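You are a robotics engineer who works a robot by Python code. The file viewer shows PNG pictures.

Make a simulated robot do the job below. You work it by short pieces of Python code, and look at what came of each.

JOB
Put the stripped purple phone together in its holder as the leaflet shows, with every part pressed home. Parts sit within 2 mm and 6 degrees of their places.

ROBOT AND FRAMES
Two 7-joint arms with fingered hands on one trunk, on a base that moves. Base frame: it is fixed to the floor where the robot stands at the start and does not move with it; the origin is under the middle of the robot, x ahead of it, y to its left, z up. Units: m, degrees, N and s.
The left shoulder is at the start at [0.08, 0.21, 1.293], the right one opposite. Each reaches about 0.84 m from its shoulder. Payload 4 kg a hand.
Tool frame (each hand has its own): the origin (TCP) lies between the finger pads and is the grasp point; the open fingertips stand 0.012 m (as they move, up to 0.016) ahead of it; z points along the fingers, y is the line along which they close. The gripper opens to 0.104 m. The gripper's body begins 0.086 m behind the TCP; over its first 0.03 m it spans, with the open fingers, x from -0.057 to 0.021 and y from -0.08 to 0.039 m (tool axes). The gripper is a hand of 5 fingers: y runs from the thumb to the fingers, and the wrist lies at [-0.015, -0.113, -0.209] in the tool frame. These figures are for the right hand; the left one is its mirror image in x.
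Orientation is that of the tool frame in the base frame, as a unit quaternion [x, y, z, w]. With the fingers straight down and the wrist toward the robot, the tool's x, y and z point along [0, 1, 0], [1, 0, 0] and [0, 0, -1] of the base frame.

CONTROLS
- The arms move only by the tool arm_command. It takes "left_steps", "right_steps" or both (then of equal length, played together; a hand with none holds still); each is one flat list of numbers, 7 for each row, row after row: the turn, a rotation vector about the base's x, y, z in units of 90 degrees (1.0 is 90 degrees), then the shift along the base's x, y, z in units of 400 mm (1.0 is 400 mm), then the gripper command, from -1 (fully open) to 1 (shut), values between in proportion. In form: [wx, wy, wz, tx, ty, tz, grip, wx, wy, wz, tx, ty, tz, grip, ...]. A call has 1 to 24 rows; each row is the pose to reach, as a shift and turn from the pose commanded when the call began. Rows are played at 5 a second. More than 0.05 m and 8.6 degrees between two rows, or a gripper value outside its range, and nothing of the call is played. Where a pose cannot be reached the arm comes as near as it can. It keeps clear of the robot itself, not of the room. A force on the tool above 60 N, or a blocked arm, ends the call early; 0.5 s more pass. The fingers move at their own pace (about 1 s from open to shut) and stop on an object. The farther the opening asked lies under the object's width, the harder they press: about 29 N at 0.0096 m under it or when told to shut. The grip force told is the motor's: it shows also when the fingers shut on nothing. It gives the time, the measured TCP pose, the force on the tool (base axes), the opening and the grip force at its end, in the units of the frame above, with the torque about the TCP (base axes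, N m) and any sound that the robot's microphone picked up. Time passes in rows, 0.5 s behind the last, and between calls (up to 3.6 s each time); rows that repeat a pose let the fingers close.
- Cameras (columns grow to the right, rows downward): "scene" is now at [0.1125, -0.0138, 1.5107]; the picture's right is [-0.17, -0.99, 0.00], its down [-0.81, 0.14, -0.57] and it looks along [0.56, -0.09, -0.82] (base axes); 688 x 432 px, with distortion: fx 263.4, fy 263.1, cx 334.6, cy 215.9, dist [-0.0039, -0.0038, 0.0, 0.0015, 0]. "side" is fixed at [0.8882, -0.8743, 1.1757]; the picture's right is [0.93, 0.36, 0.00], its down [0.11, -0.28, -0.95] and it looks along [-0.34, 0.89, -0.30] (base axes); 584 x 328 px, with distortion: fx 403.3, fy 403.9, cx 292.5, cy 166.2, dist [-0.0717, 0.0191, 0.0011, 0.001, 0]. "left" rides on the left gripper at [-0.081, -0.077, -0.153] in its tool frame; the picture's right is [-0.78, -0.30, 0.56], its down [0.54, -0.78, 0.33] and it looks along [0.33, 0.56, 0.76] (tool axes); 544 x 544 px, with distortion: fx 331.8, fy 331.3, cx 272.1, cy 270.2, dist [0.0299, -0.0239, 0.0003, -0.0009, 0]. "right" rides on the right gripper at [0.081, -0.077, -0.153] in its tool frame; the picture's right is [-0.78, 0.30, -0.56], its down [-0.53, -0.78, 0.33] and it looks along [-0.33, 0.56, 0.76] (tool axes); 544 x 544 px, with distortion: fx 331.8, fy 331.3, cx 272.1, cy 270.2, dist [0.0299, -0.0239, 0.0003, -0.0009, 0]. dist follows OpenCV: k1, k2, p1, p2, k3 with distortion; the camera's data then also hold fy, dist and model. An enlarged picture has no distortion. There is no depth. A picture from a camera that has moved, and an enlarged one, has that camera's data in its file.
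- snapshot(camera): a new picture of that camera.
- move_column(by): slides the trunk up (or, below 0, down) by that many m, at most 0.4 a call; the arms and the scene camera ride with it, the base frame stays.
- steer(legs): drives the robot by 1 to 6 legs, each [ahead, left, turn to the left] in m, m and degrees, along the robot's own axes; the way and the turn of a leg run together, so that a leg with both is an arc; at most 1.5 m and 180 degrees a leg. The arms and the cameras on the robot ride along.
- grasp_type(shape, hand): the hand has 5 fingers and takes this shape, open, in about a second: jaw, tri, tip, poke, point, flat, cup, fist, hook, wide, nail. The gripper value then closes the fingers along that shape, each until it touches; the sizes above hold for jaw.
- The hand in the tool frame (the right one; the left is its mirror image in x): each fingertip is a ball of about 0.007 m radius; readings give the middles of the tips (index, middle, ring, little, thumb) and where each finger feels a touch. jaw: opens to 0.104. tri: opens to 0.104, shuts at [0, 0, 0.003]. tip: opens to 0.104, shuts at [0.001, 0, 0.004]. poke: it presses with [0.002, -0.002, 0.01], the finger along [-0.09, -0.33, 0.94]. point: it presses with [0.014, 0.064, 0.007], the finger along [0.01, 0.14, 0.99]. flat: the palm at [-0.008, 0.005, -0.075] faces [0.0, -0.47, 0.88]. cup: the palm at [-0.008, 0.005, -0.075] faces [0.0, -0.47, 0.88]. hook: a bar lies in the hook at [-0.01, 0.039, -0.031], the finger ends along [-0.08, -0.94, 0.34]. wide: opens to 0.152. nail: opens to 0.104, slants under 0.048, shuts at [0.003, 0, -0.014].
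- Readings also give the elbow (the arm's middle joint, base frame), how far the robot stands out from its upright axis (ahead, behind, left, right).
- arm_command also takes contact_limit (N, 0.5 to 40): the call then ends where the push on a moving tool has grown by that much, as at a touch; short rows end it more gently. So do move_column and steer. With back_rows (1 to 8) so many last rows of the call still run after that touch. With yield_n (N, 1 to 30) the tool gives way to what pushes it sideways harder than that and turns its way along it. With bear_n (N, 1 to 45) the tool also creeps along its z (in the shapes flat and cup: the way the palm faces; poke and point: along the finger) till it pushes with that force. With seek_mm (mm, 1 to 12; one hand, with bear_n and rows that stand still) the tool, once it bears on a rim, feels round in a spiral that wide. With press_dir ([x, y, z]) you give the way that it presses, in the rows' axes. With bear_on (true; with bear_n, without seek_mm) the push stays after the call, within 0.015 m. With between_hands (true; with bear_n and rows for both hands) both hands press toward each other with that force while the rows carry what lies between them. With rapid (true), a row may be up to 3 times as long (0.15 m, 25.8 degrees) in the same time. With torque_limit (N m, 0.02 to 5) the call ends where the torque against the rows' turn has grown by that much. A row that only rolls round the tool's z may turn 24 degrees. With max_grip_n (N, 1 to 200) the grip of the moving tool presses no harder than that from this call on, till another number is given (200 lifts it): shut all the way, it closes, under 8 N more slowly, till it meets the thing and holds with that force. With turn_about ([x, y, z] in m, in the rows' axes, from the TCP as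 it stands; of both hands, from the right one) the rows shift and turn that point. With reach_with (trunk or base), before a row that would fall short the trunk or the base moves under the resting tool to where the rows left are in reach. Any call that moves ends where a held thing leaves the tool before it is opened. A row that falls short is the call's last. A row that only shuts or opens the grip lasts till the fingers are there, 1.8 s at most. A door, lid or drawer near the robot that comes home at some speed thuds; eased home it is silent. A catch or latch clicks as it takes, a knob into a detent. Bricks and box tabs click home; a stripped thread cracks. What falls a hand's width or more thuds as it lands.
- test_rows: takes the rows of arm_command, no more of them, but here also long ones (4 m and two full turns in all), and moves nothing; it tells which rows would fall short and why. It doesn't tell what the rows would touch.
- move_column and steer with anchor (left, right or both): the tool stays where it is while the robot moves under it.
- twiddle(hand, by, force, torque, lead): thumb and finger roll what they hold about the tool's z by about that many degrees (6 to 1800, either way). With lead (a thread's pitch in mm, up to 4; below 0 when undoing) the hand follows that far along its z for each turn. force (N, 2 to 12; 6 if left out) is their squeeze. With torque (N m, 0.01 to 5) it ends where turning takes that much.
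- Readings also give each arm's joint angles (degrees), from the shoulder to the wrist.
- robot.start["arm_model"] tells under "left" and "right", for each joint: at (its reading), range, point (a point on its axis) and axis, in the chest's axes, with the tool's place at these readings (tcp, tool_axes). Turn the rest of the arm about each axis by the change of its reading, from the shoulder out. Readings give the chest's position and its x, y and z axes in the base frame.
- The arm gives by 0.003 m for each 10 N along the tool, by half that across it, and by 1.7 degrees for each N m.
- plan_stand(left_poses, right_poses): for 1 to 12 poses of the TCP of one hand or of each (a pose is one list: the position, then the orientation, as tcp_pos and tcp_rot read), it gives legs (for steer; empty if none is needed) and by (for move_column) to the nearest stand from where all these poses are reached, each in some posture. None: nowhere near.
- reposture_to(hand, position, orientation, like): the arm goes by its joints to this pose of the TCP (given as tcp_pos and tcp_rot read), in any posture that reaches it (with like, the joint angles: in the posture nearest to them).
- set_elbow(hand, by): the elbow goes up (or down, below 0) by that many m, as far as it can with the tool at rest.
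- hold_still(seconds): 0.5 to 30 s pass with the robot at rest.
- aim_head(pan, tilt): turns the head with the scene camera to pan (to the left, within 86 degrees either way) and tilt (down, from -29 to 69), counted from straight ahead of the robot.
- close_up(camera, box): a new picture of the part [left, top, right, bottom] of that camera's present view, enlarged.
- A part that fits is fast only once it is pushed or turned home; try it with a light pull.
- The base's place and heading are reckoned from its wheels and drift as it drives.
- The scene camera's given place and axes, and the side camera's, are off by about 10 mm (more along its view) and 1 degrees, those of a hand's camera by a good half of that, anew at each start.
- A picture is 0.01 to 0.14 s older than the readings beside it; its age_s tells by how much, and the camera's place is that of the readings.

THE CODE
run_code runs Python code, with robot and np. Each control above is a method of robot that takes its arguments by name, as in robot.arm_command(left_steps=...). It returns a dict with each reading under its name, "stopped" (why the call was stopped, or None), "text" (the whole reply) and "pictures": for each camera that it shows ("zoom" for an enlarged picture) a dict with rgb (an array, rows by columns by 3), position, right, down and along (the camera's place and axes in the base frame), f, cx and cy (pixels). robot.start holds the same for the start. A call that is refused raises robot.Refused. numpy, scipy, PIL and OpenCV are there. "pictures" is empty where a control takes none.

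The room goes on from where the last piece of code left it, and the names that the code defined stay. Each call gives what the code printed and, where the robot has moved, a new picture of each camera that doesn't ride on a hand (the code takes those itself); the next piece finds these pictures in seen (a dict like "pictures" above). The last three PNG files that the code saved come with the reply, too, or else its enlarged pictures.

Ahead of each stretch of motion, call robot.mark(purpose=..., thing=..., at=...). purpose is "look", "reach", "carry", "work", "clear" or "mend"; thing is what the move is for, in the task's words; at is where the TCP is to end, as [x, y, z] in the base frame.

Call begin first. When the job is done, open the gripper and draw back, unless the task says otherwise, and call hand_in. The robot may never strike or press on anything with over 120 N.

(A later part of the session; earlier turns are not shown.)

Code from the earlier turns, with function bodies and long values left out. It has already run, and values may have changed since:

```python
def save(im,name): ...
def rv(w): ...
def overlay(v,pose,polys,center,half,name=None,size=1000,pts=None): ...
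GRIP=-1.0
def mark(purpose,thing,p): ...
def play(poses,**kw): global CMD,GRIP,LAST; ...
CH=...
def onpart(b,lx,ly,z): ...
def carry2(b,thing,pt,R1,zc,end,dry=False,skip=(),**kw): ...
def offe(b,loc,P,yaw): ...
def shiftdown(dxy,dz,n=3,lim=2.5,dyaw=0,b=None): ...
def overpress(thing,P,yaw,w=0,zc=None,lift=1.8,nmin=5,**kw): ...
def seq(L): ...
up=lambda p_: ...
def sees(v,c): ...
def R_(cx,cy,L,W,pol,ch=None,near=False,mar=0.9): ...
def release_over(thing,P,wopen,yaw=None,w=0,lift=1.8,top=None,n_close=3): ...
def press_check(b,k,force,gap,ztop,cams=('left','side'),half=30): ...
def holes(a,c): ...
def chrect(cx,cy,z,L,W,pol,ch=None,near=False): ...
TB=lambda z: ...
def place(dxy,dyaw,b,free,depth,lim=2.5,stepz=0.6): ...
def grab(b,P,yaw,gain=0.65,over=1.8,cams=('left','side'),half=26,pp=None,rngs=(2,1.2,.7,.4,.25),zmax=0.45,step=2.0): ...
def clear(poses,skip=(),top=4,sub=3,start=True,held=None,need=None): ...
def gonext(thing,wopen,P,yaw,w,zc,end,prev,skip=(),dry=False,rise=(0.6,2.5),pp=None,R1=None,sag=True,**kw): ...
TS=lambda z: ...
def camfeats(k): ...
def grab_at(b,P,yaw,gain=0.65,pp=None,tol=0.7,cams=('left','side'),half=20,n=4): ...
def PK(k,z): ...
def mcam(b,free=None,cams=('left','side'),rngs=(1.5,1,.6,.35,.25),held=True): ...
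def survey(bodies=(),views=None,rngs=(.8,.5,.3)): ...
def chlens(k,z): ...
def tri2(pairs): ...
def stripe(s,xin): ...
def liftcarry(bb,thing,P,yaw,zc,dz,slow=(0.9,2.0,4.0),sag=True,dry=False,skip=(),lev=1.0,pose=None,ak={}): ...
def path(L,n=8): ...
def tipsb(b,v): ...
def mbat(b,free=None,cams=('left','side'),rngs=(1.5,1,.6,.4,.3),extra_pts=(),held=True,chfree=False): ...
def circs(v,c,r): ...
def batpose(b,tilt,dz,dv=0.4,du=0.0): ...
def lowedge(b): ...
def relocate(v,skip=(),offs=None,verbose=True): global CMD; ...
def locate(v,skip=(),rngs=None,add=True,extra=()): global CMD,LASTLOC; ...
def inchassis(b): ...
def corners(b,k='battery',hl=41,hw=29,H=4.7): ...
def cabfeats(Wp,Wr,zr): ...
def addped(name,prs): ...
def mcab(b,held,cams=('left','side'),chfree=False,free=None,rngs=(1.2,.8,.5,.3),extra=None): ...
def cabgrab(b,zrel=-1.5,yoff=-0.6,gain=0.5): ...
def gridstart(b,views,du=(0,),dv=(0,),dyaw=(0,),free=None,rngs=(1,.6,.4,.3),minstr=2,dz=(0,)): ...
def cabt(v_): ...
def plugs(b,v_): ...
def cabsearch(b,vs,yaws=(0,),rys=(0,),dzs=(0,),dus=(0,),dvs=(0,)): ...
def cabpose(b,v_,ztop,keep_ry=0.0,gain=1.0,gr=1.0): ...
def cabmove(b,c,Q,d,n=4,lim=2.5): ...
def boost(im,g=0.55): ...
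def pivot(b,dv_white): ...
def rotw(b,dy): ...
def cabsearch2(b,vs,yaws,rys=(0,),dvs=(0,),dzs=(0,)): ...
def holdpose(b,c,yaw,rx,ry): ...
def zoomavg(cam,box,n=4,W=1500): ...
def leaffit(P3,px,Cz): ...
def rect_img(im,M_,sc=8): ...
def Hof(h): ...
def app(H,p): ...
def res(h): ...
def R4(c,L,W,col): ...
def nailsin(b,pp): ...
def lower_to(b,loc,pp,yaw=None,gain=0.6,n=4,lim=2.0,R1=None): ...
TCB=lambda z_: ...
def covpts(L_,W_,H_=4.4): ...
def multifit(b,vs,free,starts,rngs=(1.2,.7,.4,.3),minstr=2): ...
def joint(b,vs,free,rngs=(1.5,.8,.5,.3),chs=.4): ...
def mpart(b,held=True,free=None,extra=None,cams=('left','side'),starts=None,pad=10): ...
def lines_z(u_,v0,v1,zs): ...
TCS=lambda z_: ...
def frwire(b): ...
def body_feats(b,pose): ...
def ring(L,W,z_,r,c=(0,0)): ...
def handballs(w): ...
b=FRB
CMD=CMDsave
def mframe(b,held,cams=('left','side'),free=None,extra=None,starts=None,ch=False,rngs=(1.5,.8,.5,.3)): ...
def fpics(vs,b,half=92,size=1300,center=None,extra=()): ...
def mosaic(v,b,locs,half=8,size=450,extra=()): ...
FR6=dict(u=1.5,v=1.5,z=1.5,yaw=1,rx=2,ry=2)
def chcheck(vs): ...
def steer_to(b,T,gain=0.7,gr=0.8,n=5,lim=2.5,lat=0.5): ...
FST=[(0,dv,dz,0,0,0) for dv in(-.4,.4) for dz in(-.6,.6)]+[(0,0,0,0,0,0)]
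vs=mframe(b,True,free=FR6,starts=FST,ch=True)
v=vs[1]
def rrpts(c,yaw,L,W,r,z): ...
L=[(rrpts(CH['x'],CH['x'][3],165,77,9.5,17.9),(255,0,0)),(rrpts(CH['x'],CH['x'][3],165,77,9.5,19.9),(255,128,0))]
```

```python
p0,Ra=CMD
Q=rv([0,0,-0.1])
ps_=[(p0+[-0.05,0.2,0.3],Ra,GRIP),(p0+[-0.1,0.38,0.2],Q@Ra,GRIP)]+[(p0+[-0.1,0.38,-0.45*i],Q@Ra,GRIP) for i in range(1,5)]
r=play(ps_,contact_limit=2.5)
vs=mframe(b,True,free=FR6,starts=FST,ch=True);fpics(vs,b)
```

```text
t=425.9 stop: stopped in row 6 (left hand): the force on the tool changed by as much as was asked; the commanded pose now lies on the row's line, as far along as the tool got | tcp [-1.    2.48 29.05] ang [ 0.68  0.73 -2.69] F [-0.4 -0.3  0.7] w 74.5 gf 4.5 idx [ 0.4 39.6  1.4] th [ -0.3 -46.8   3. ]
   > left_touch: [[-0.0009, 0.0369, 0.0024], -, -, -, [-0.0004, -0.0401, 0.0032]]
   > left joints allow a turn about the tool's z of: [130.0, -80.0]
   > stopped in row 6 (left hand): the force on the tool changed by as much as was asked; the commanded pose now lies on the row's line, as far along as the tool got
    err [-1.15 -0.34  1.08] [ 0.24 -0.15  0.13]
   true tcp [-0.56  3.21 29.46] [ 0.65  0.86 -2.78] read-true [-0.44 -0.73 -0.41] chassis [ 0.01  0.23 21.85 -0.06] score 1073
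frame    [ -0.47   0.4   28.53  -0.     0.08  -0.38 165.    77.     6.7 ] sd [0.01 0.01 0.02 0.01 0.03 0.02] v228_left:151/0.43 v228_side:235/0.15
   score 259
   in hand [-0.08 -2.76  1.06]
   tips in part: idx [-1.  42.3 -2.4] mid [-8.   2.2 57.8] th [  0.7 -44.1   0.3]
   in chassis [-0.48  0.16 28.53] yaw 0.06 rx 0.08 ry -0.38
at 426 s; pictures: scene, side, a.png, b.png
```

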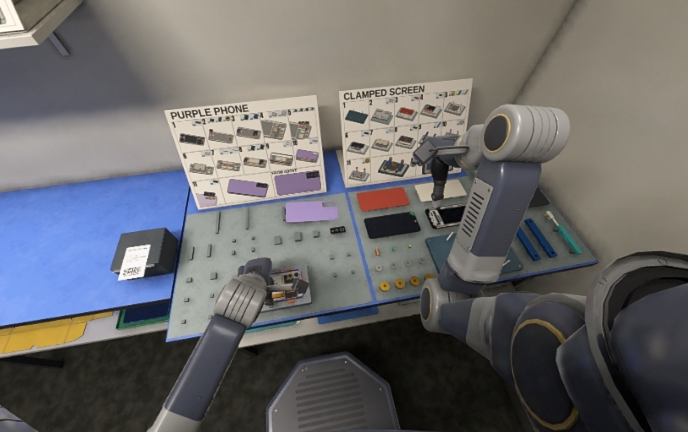

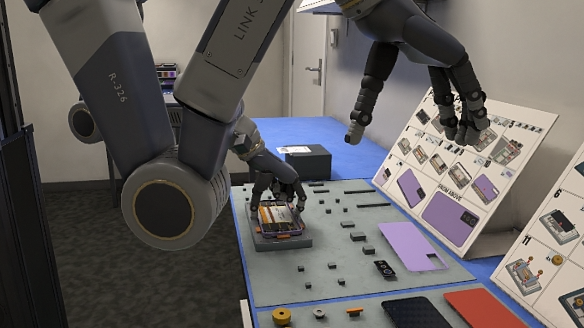

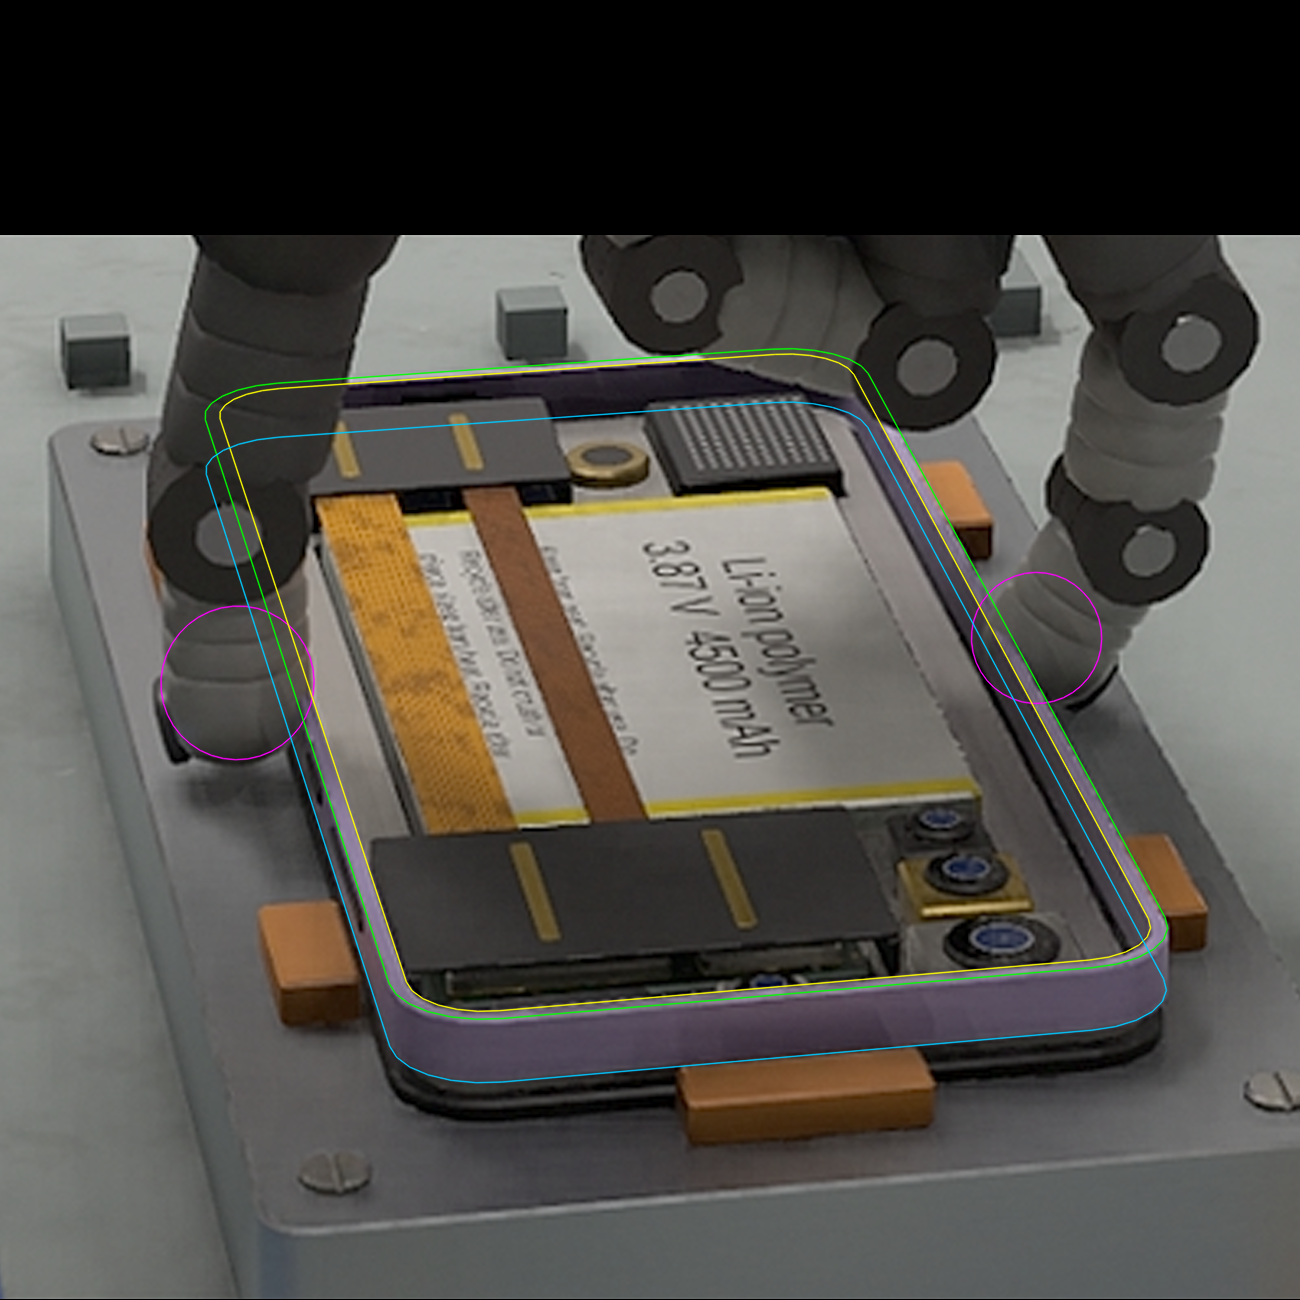

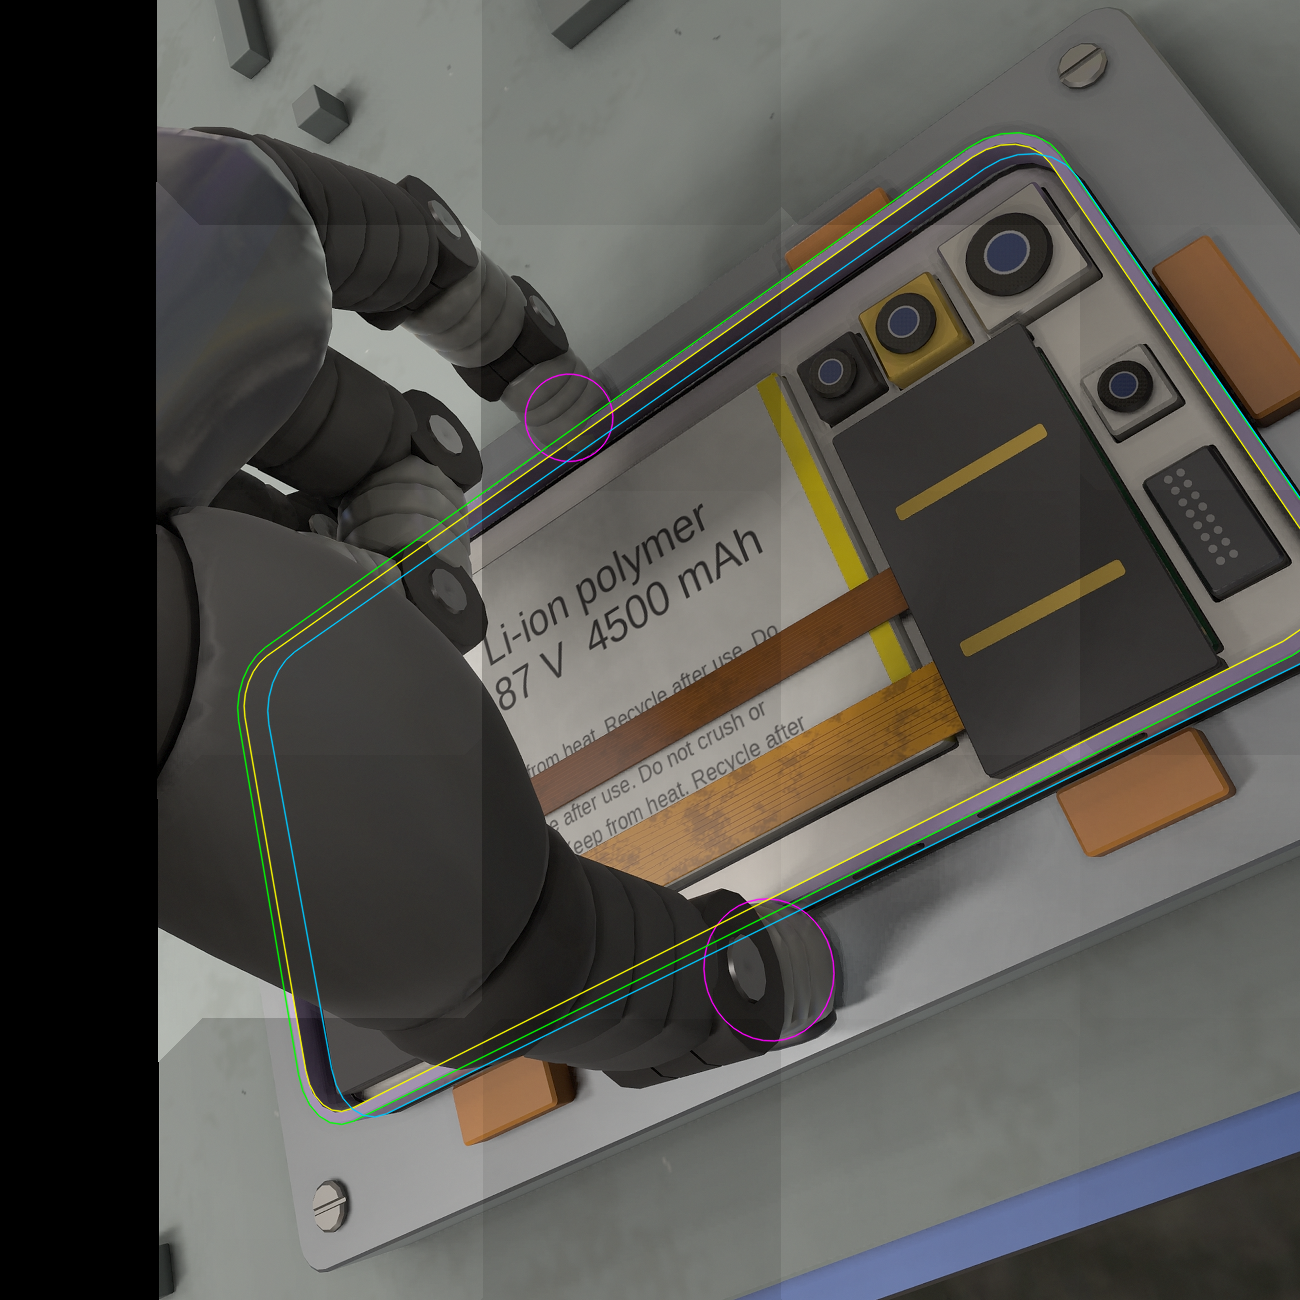

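```python
vl,vd=vs[0],vs[1]
def mos2(v,locs,half,size=480,L=()):
    ims=[overlay(v,v['pose'],list(L),l,half,size=size) for l in locs]
    while len(ims)%3: ims.append(0*ims[0])
    return np.vstack([np.hstack(ims[i:i+3]) for i in range(0,len(ims),3)])
save(mos2(vl,[[78,32,25],[82,0,24],[79,-20,24],[50,38,24],[55,-38,24],[42,-38,24],[-45,-38,24],[-76,-32,25],[20,37,24]],9),'a.png')
save(mos2(vd,[[83,-10,23],[83,10,23],[59,39,23],[59,-39,23],[-41,39,23],[20,37,23]],8),'b.png')
```

```text
at 426 s; pictures: a.png, b.png
```

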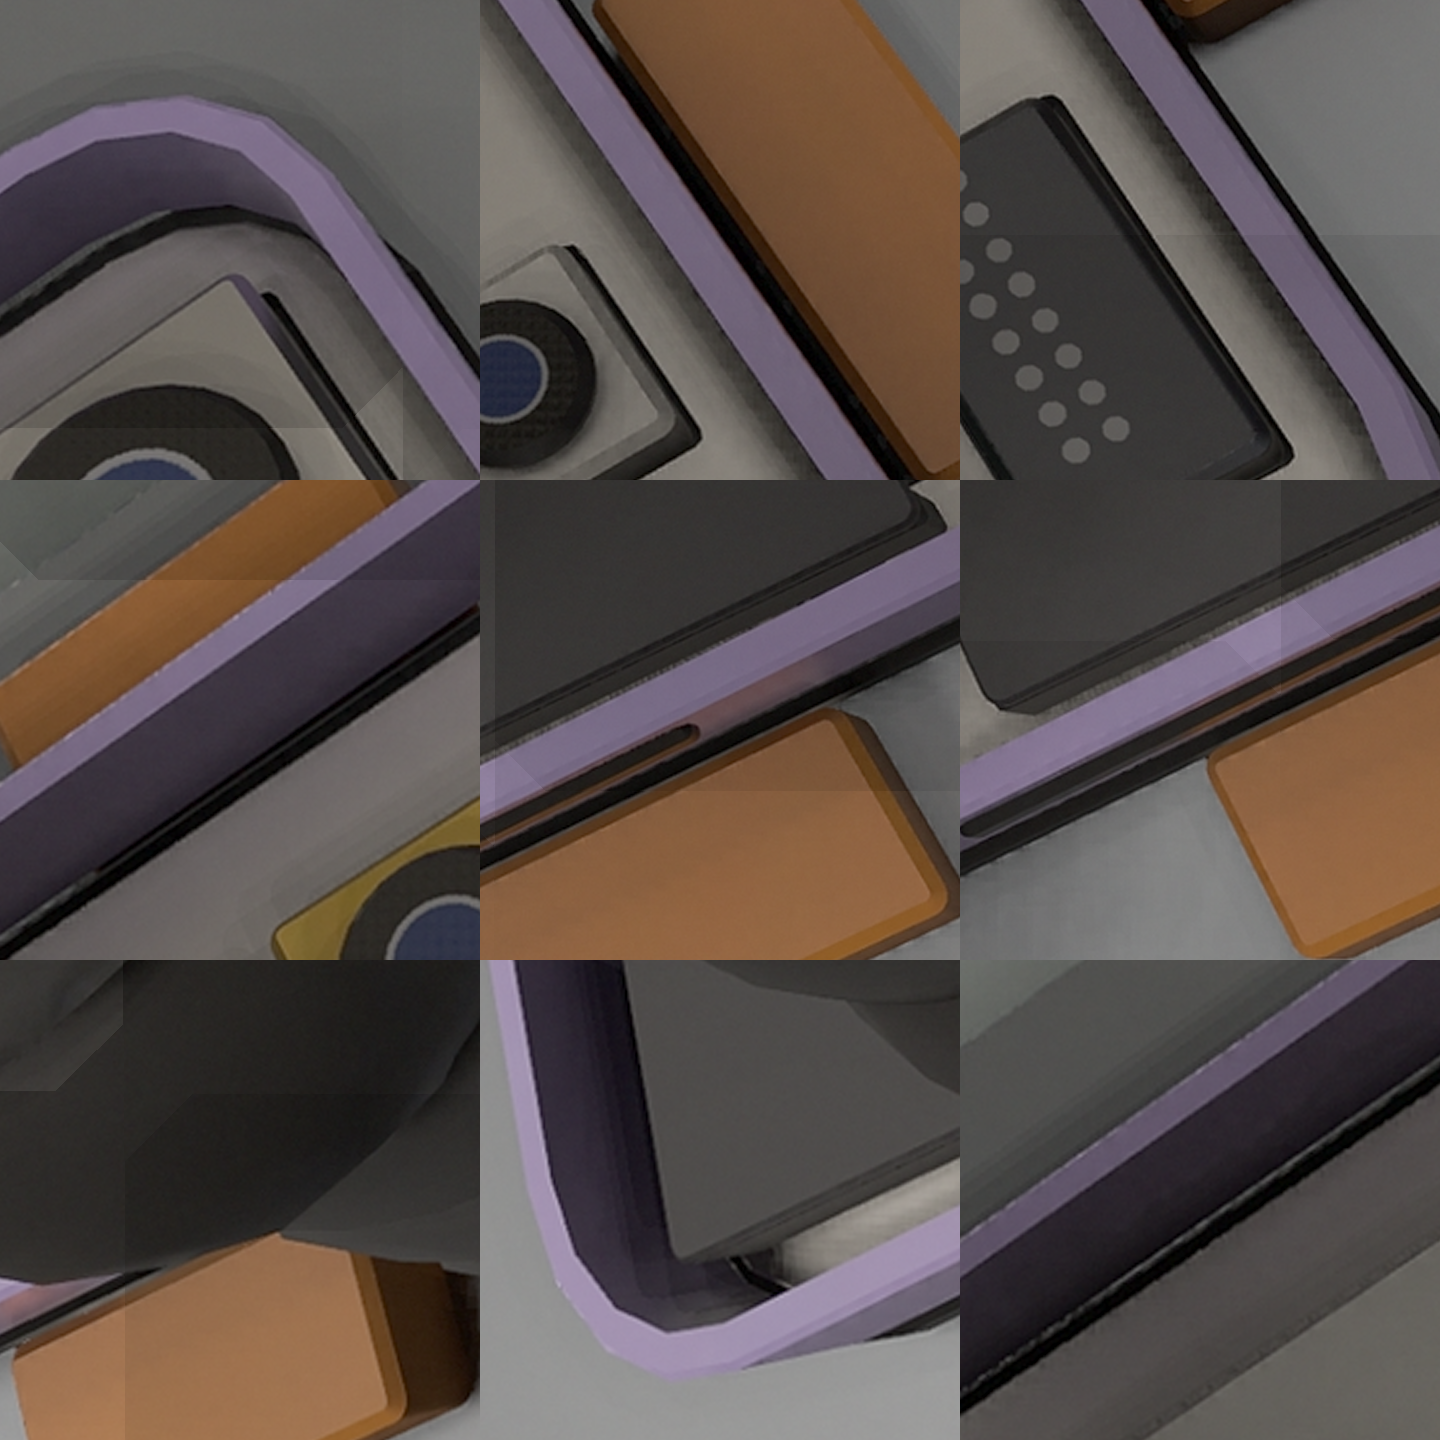

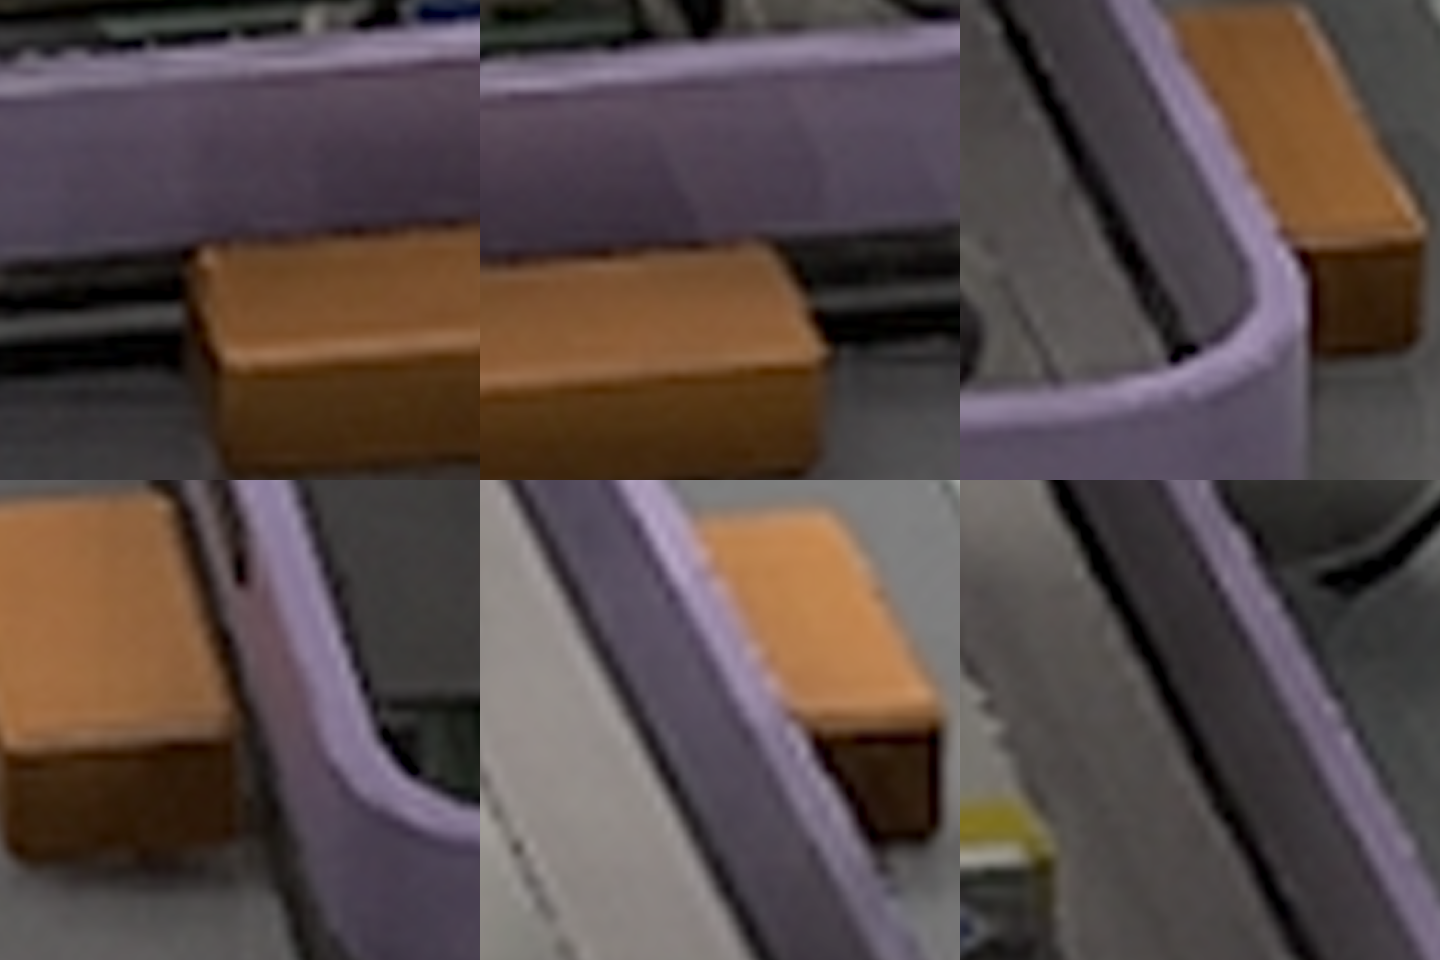

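```python
p0,Ra=CMD
ps_=[(p0+[0.25,-0.05,0.05],Ra,GRIP),(p0+[0.5,-0.12,0.0],Ra,GRIP),(p0+[0.5,-0.12,-0.1],Ra,GRIP)]+[(p0+[0.5,-0.12,-0.1-0.4*i],Ra,GRIP) for i in range(1,4)]
r=play(ps_,contact_limit=2.5)
vs=mframe(b,True,free=FR6,starts=FST,ch=True);fpics(vs,b)
```

```text
t=427.6 stop: stopped in row 6 (left hand): the force on the tool changed by as much as was asked; the commanded pose now lies on the row's line, as far along as the tool got | tcp [-0.56  2.78 29.15] ang [ 0.68  0.73 -2.69] F [ 0.7 -0.4  0.2] w 74.5 gf 5.1 idx [ 0.4 39.6  1.4] th [ -0.3 -46.8   3. ]
   > left_touch: [[-0.001, 0.037, 0.0019], -, -, -, [-0.0001, -0.0419, 0.0027]]
   > left joints allow a turn about the tool's z of: [130.0, -80.0]
   > stopped in row 6 (left hand): the force on the tool changed by as much as was asked; the commanded pose now lies on the row's line, as far along as the tool got
    err [-0.49 -0.3   0.99] [ 0.09 -0.13  0.03]
   true tcp [ 0.07  3.44 29.53] [ 0.69  0.91 -2.86] read-true [-0.63 -0.66 -0.38] chassis [ 0.13  0.25 21.85 -0.06] score 1056
frame    [ -0.     0.37  28.74  -0.    -0.    -0.18 165.    77.     6.7 ] sd [0.01 0.01 0.02 0.01 0.03 0.02] v229_left:147/0.54 v229_side:231/0.19
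   score 240
   in hand [ 0.1  -3.03  0.94]
   tips in part: idx [-0.9 42.5 -2.6] mid [-8.   2.5 57.6] th [  0.9 -43.8   0.1]
   in chassis [-0.13  0.12 28.74] yaw 0.06 rx -0.00 ry -0.18
at 428 s; pictures: scene, side, a.png, b.png
```

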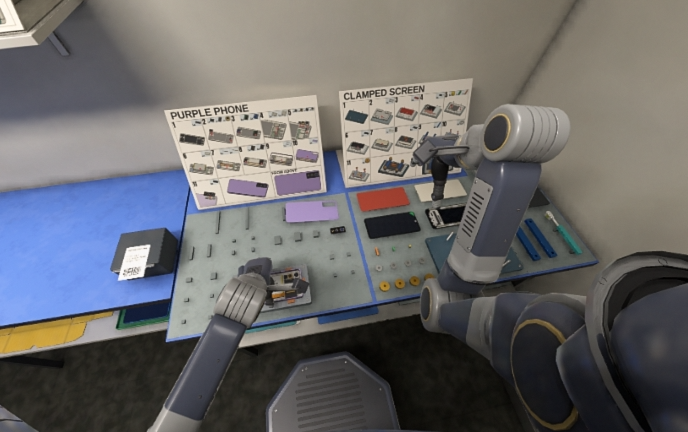

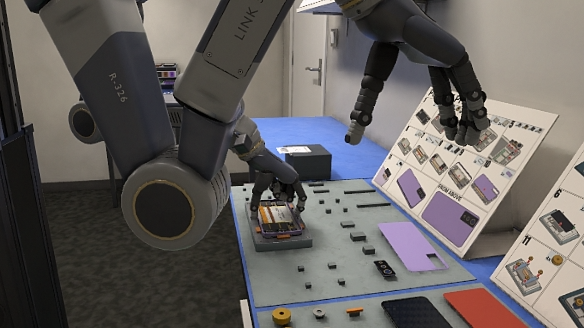

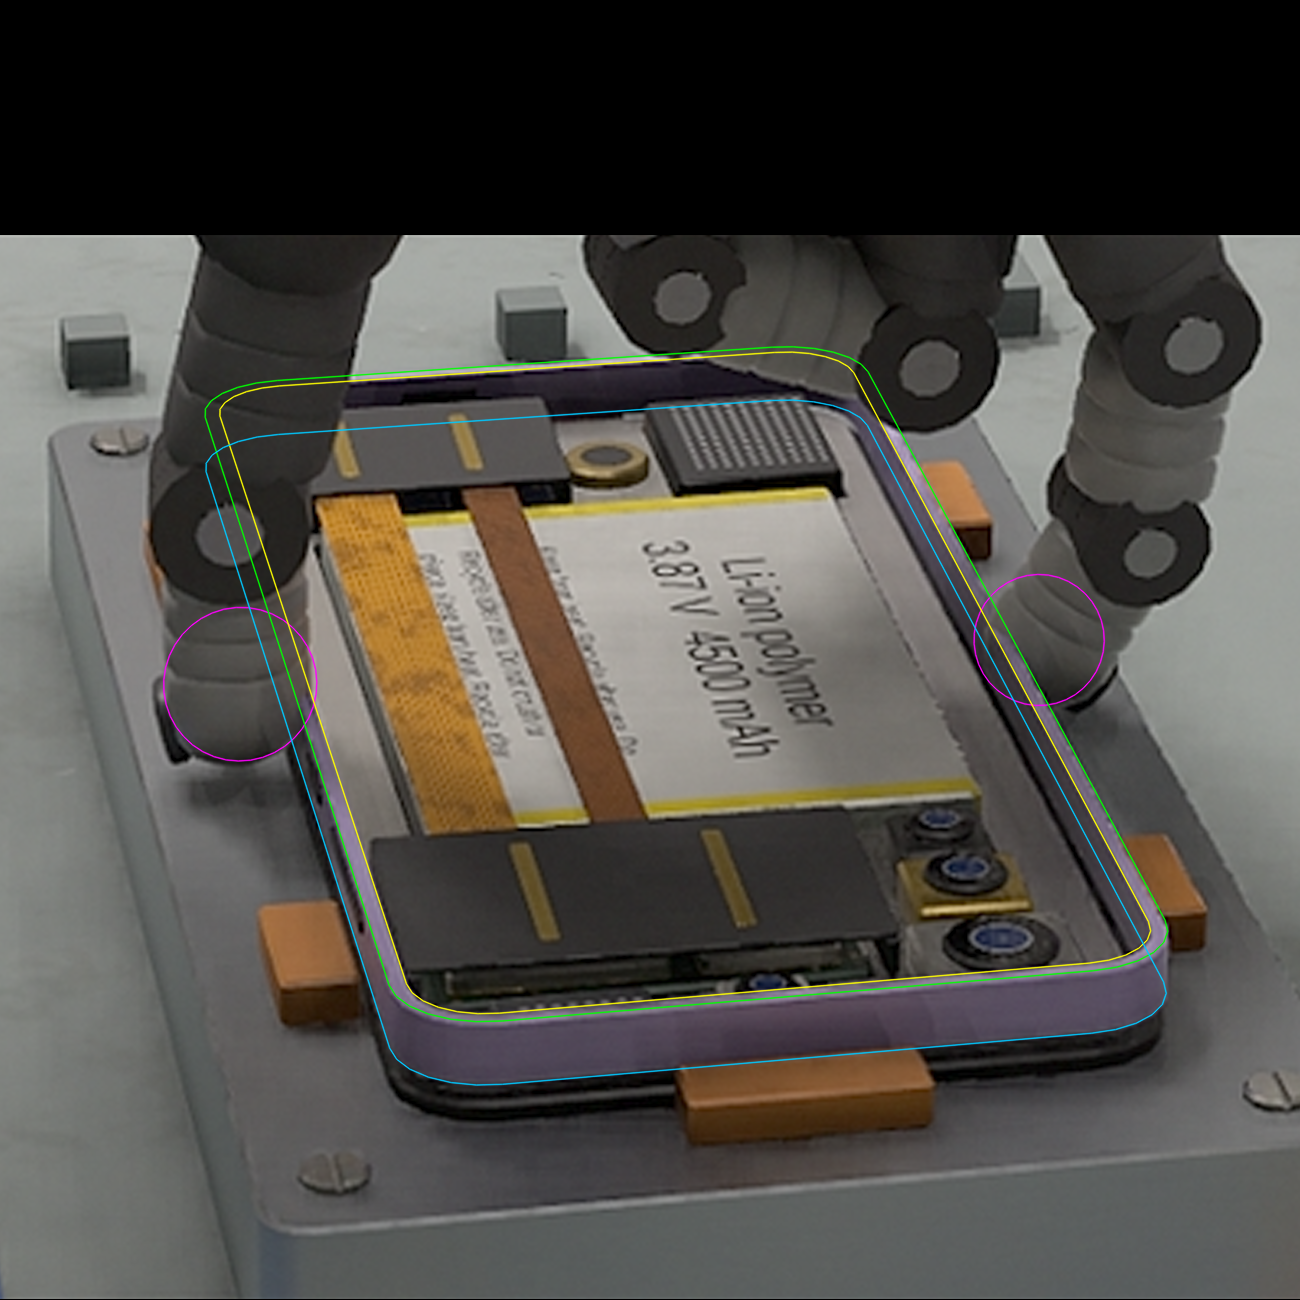

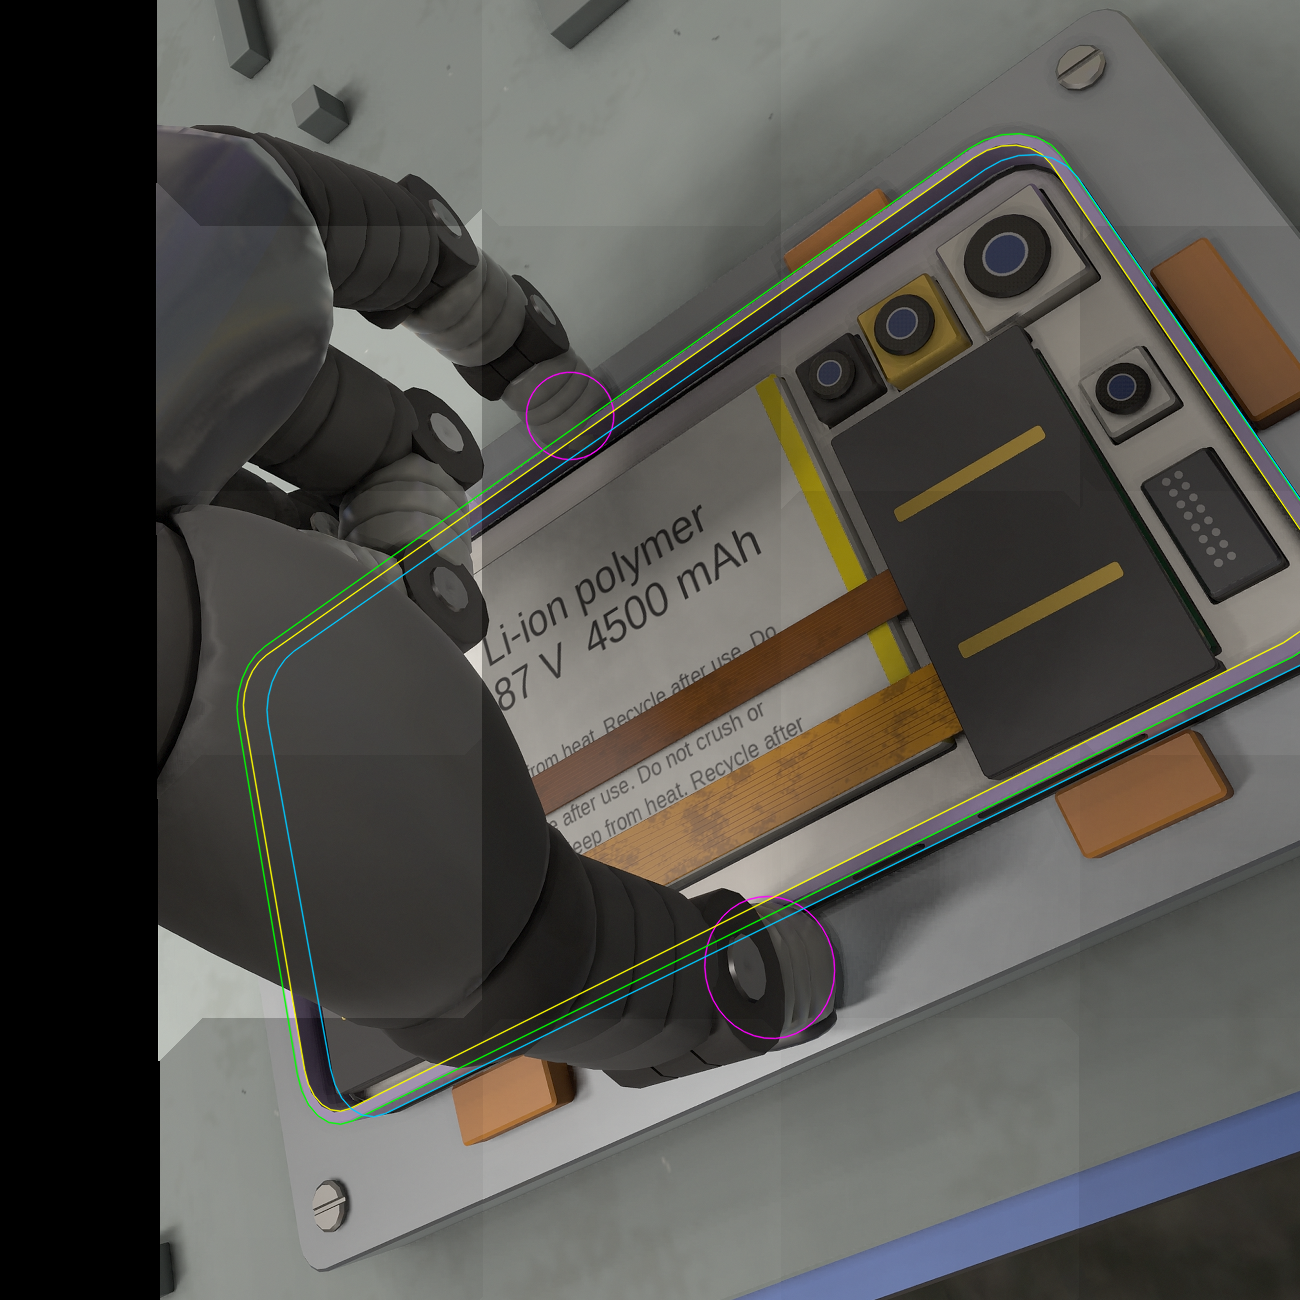

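```python
p0,Ra=CMD
mark('work','purple frame',p0-[0,0,1.8])
ps_=[(p0+[0.1,-0.1,-0.3],Ra,GRIP)]+[(p0+[0.15,-0.15,-0.3-1.0*i],Ra,GRIP) for i in range(1,8)]
r=play(ps_,contact_limit=11,max_grip_n=12)
print(r['text'][-700:])
vs=mframe(b,True,free=FR6,starts=FST+[(0,0,1.5,0,0,0),(0,0,-1.5,0,0,0)],ch=True);fpics(vs,b)
```

```text
t=429.8 stop: stopped in row 8 (left hand): the force on the tool changed by as much as was asked; the commanded pose now lies on the row's line, as far along as the tool got | tcp [ 0.61  3.09 28.35] ang [ 0.53  0.73 -2.18] F [-0.8 -0.2  2.5] w 69.3 gf 12.0 idx [-0.5 39.   0. ] th [ -0.3 -46.8   3. ]
   > left_touch: [[0.0003, 0.0364, 0.0016], -, -, -, [0.0001, -0.0424, 0.0012]]
   > left joints allow a turn about the tool's z of: [130.0, -80.0]
   > stopped in row 8 (left hand): the force on the tool changed by as much as was asked; the commanded pose now lies on the row's line, as far along as the tool got
    err [ 0.38 -0.2   6.12] [ 0.68 -0.17 -0.18]
9], [-0.0283, 0.0582, 0.0004], [-0.043, 0.0565, -0.0185], [0.0009, -0.059, 0.0016]]
right_joint angles: [17.6, 28.2, 0.0, 122.4, 11.5, -114.5, -9.3]
right_elbow: [0.6402, -0.5458, 1.0209]
left joints allow a turn about the tool's z of: [130.0, -80.0]
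trunk travel left (down, up): [-0.67, 0.17]
robot x, y, heading: [0.3407, -0.4477, 33.1]
stands out: [0.513, 0.27, 0.322, 0.334]
chest position: [0.3403, -0.447, 1.2947]
chest axes: [[0.8367, 0.5477, -0.0012], [-0.5477, 0.8367, 0.0002], [0.0012, 0.0005, 1.0]]
head pan, tilt: [-9.5, 55.4]
stopped in row 8 (left hand): the force on the tool changed by as much as was asked; the commanded pose now lies on the row's line, as far along as the tool got
   true tcp [ 0.57  3.64 28.94] [ 0.53  0.83 -2.19] read-true [ 0.04 -0.55 -0.59] chassis [-0.    0.24 21.85 -0.05] score 1055
frame    [  0.28   0.3   28.4    0.09   0.28  -0.1  165.    77.     6.7 ] sd [0.01 0.01 0.02 0.01 0.03 0.02] v230_left:142/0.49 v230_side:226/0.18
   score 233
   in hand [ 0.31 -3.31  0.67]
   tips in part: idx [ 0.5 42.3 -1.2] mid [-6.7  3.6 58.5] th [  0.9 -43.5  -0.5]
   in chassis [ 0.28  0.06 28.4 ] yaw 0.14 rx 0.28 ry -0.10
at 430 s; pictures: scene, side, a.png, b.png
```

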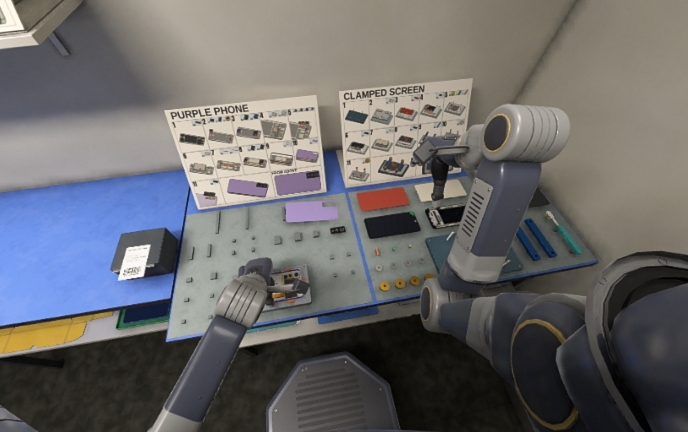

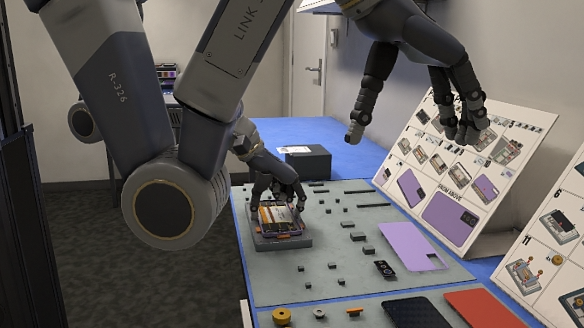

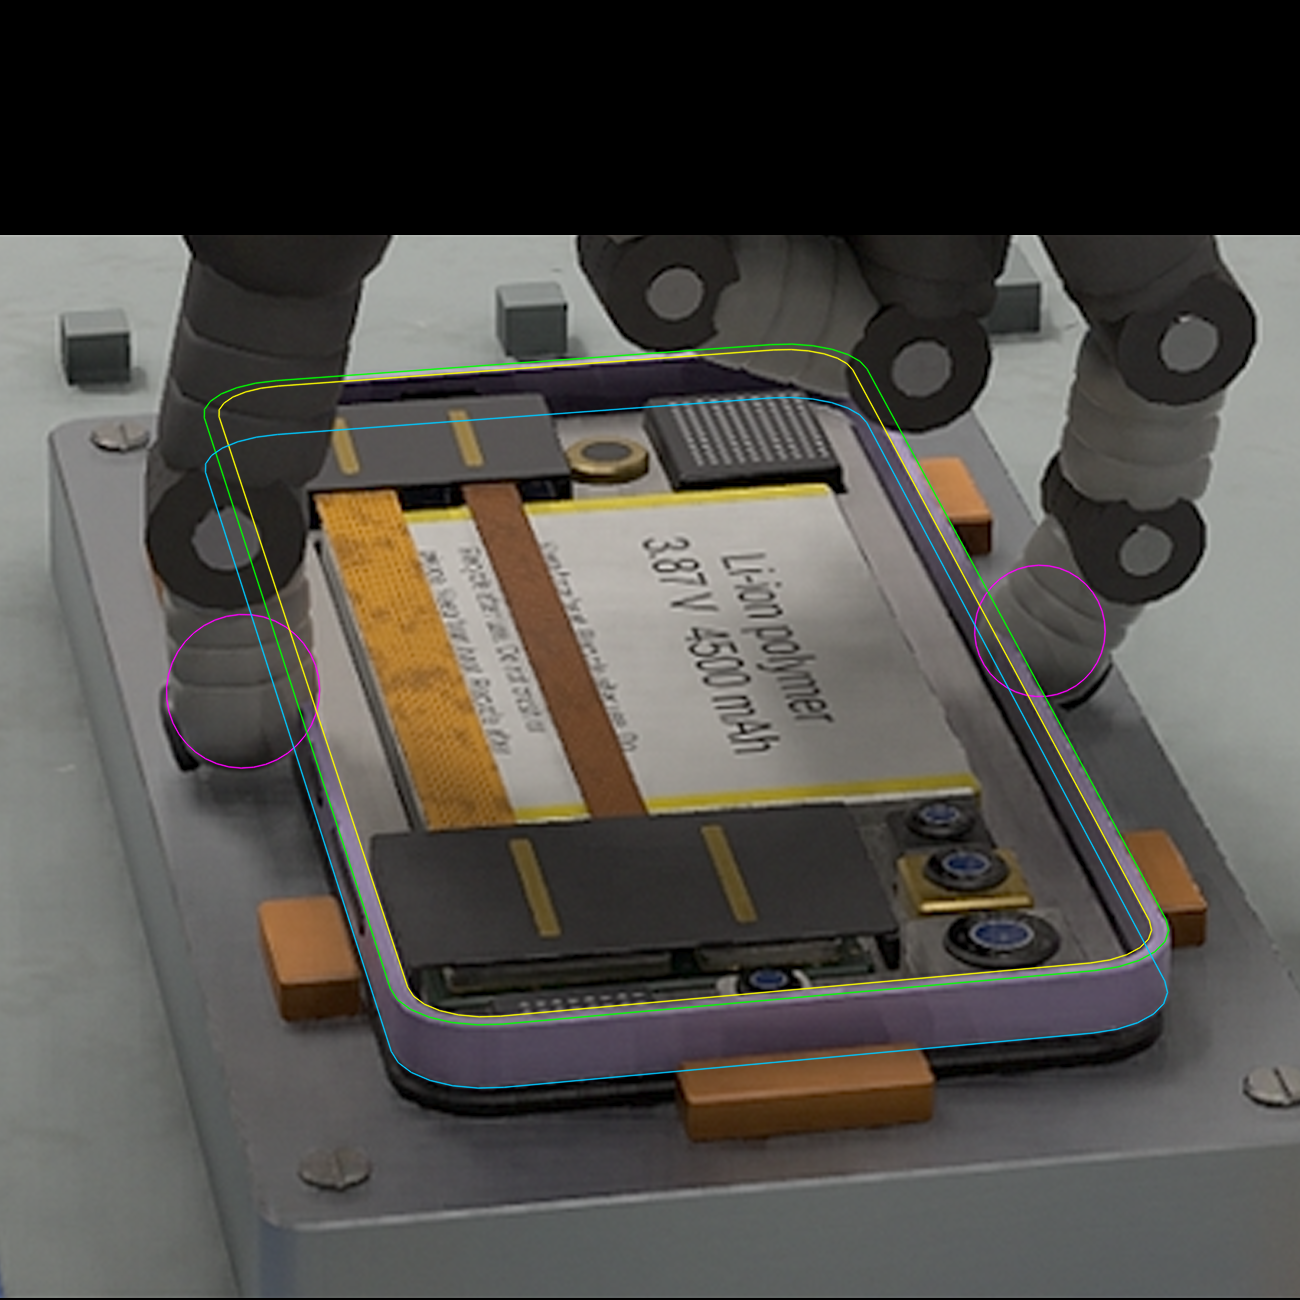

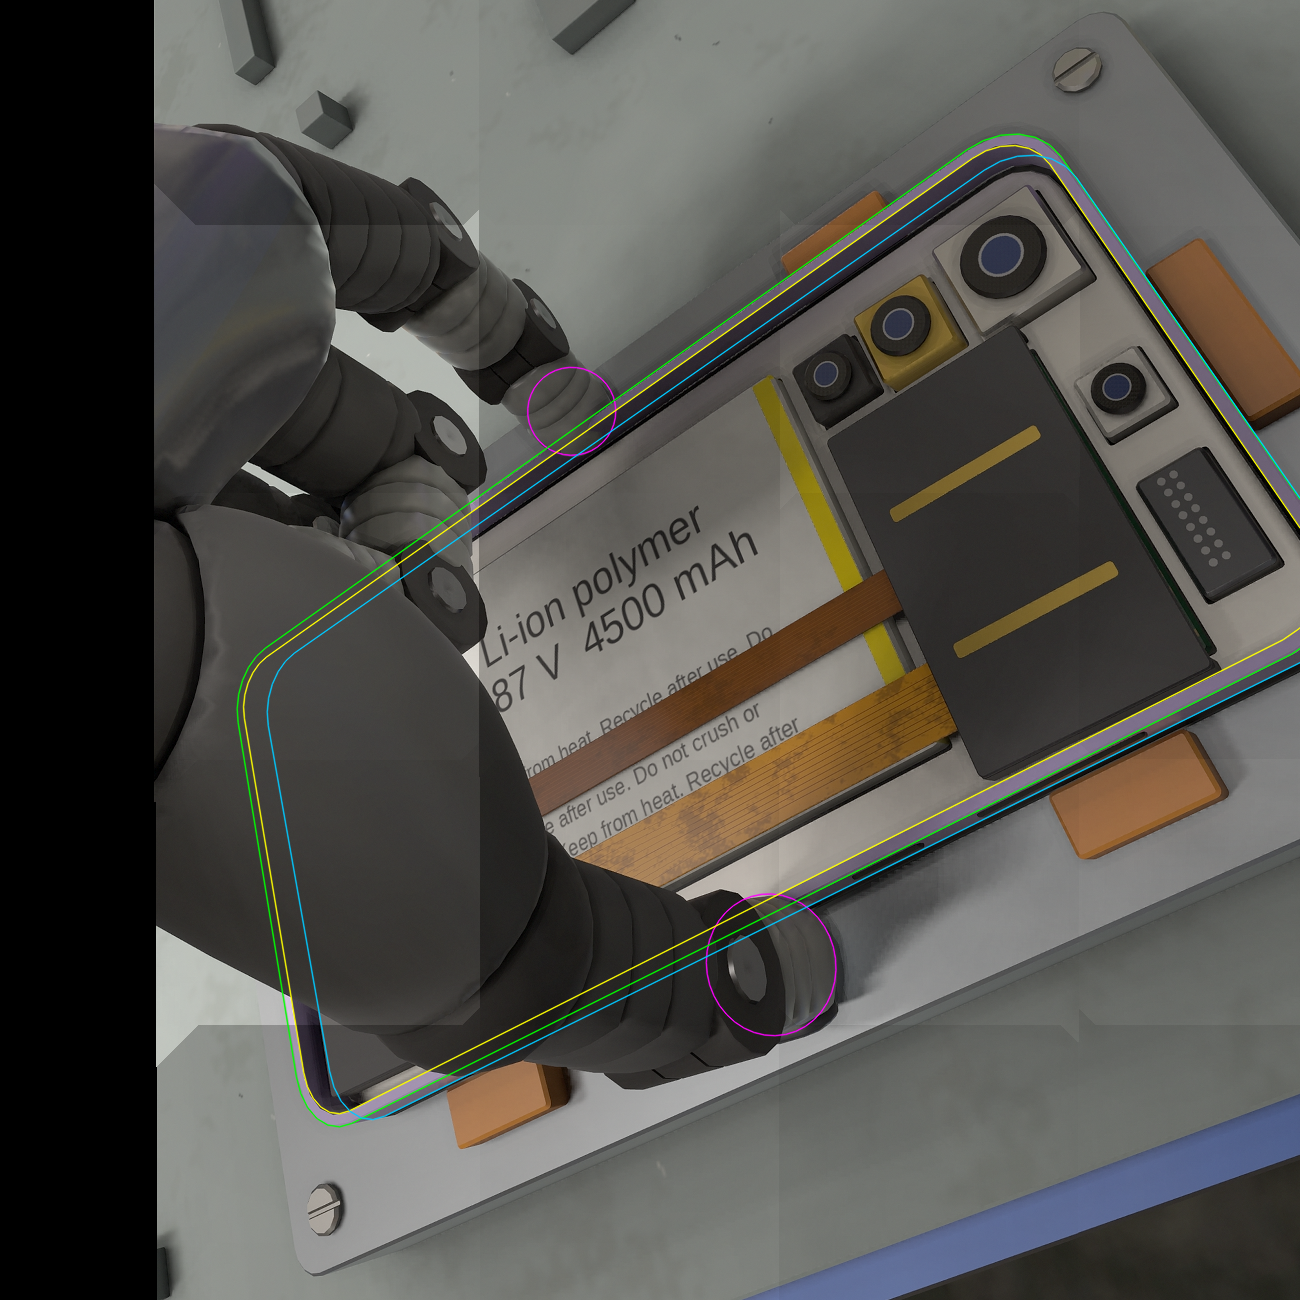

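```python
z,_=zoomavg('scene',[262,138,332,182],6,1400);save(z,'a.png')
z,_=zoomavg('scene',[185,166,335,212],6,1600);save(z,'b.png')
z,_=zoomavg('side',[385,140,525,255],6,1400);save(z,'c.png')
```

```text
at 430 s; pictures: a.png, b.png, c.png
```

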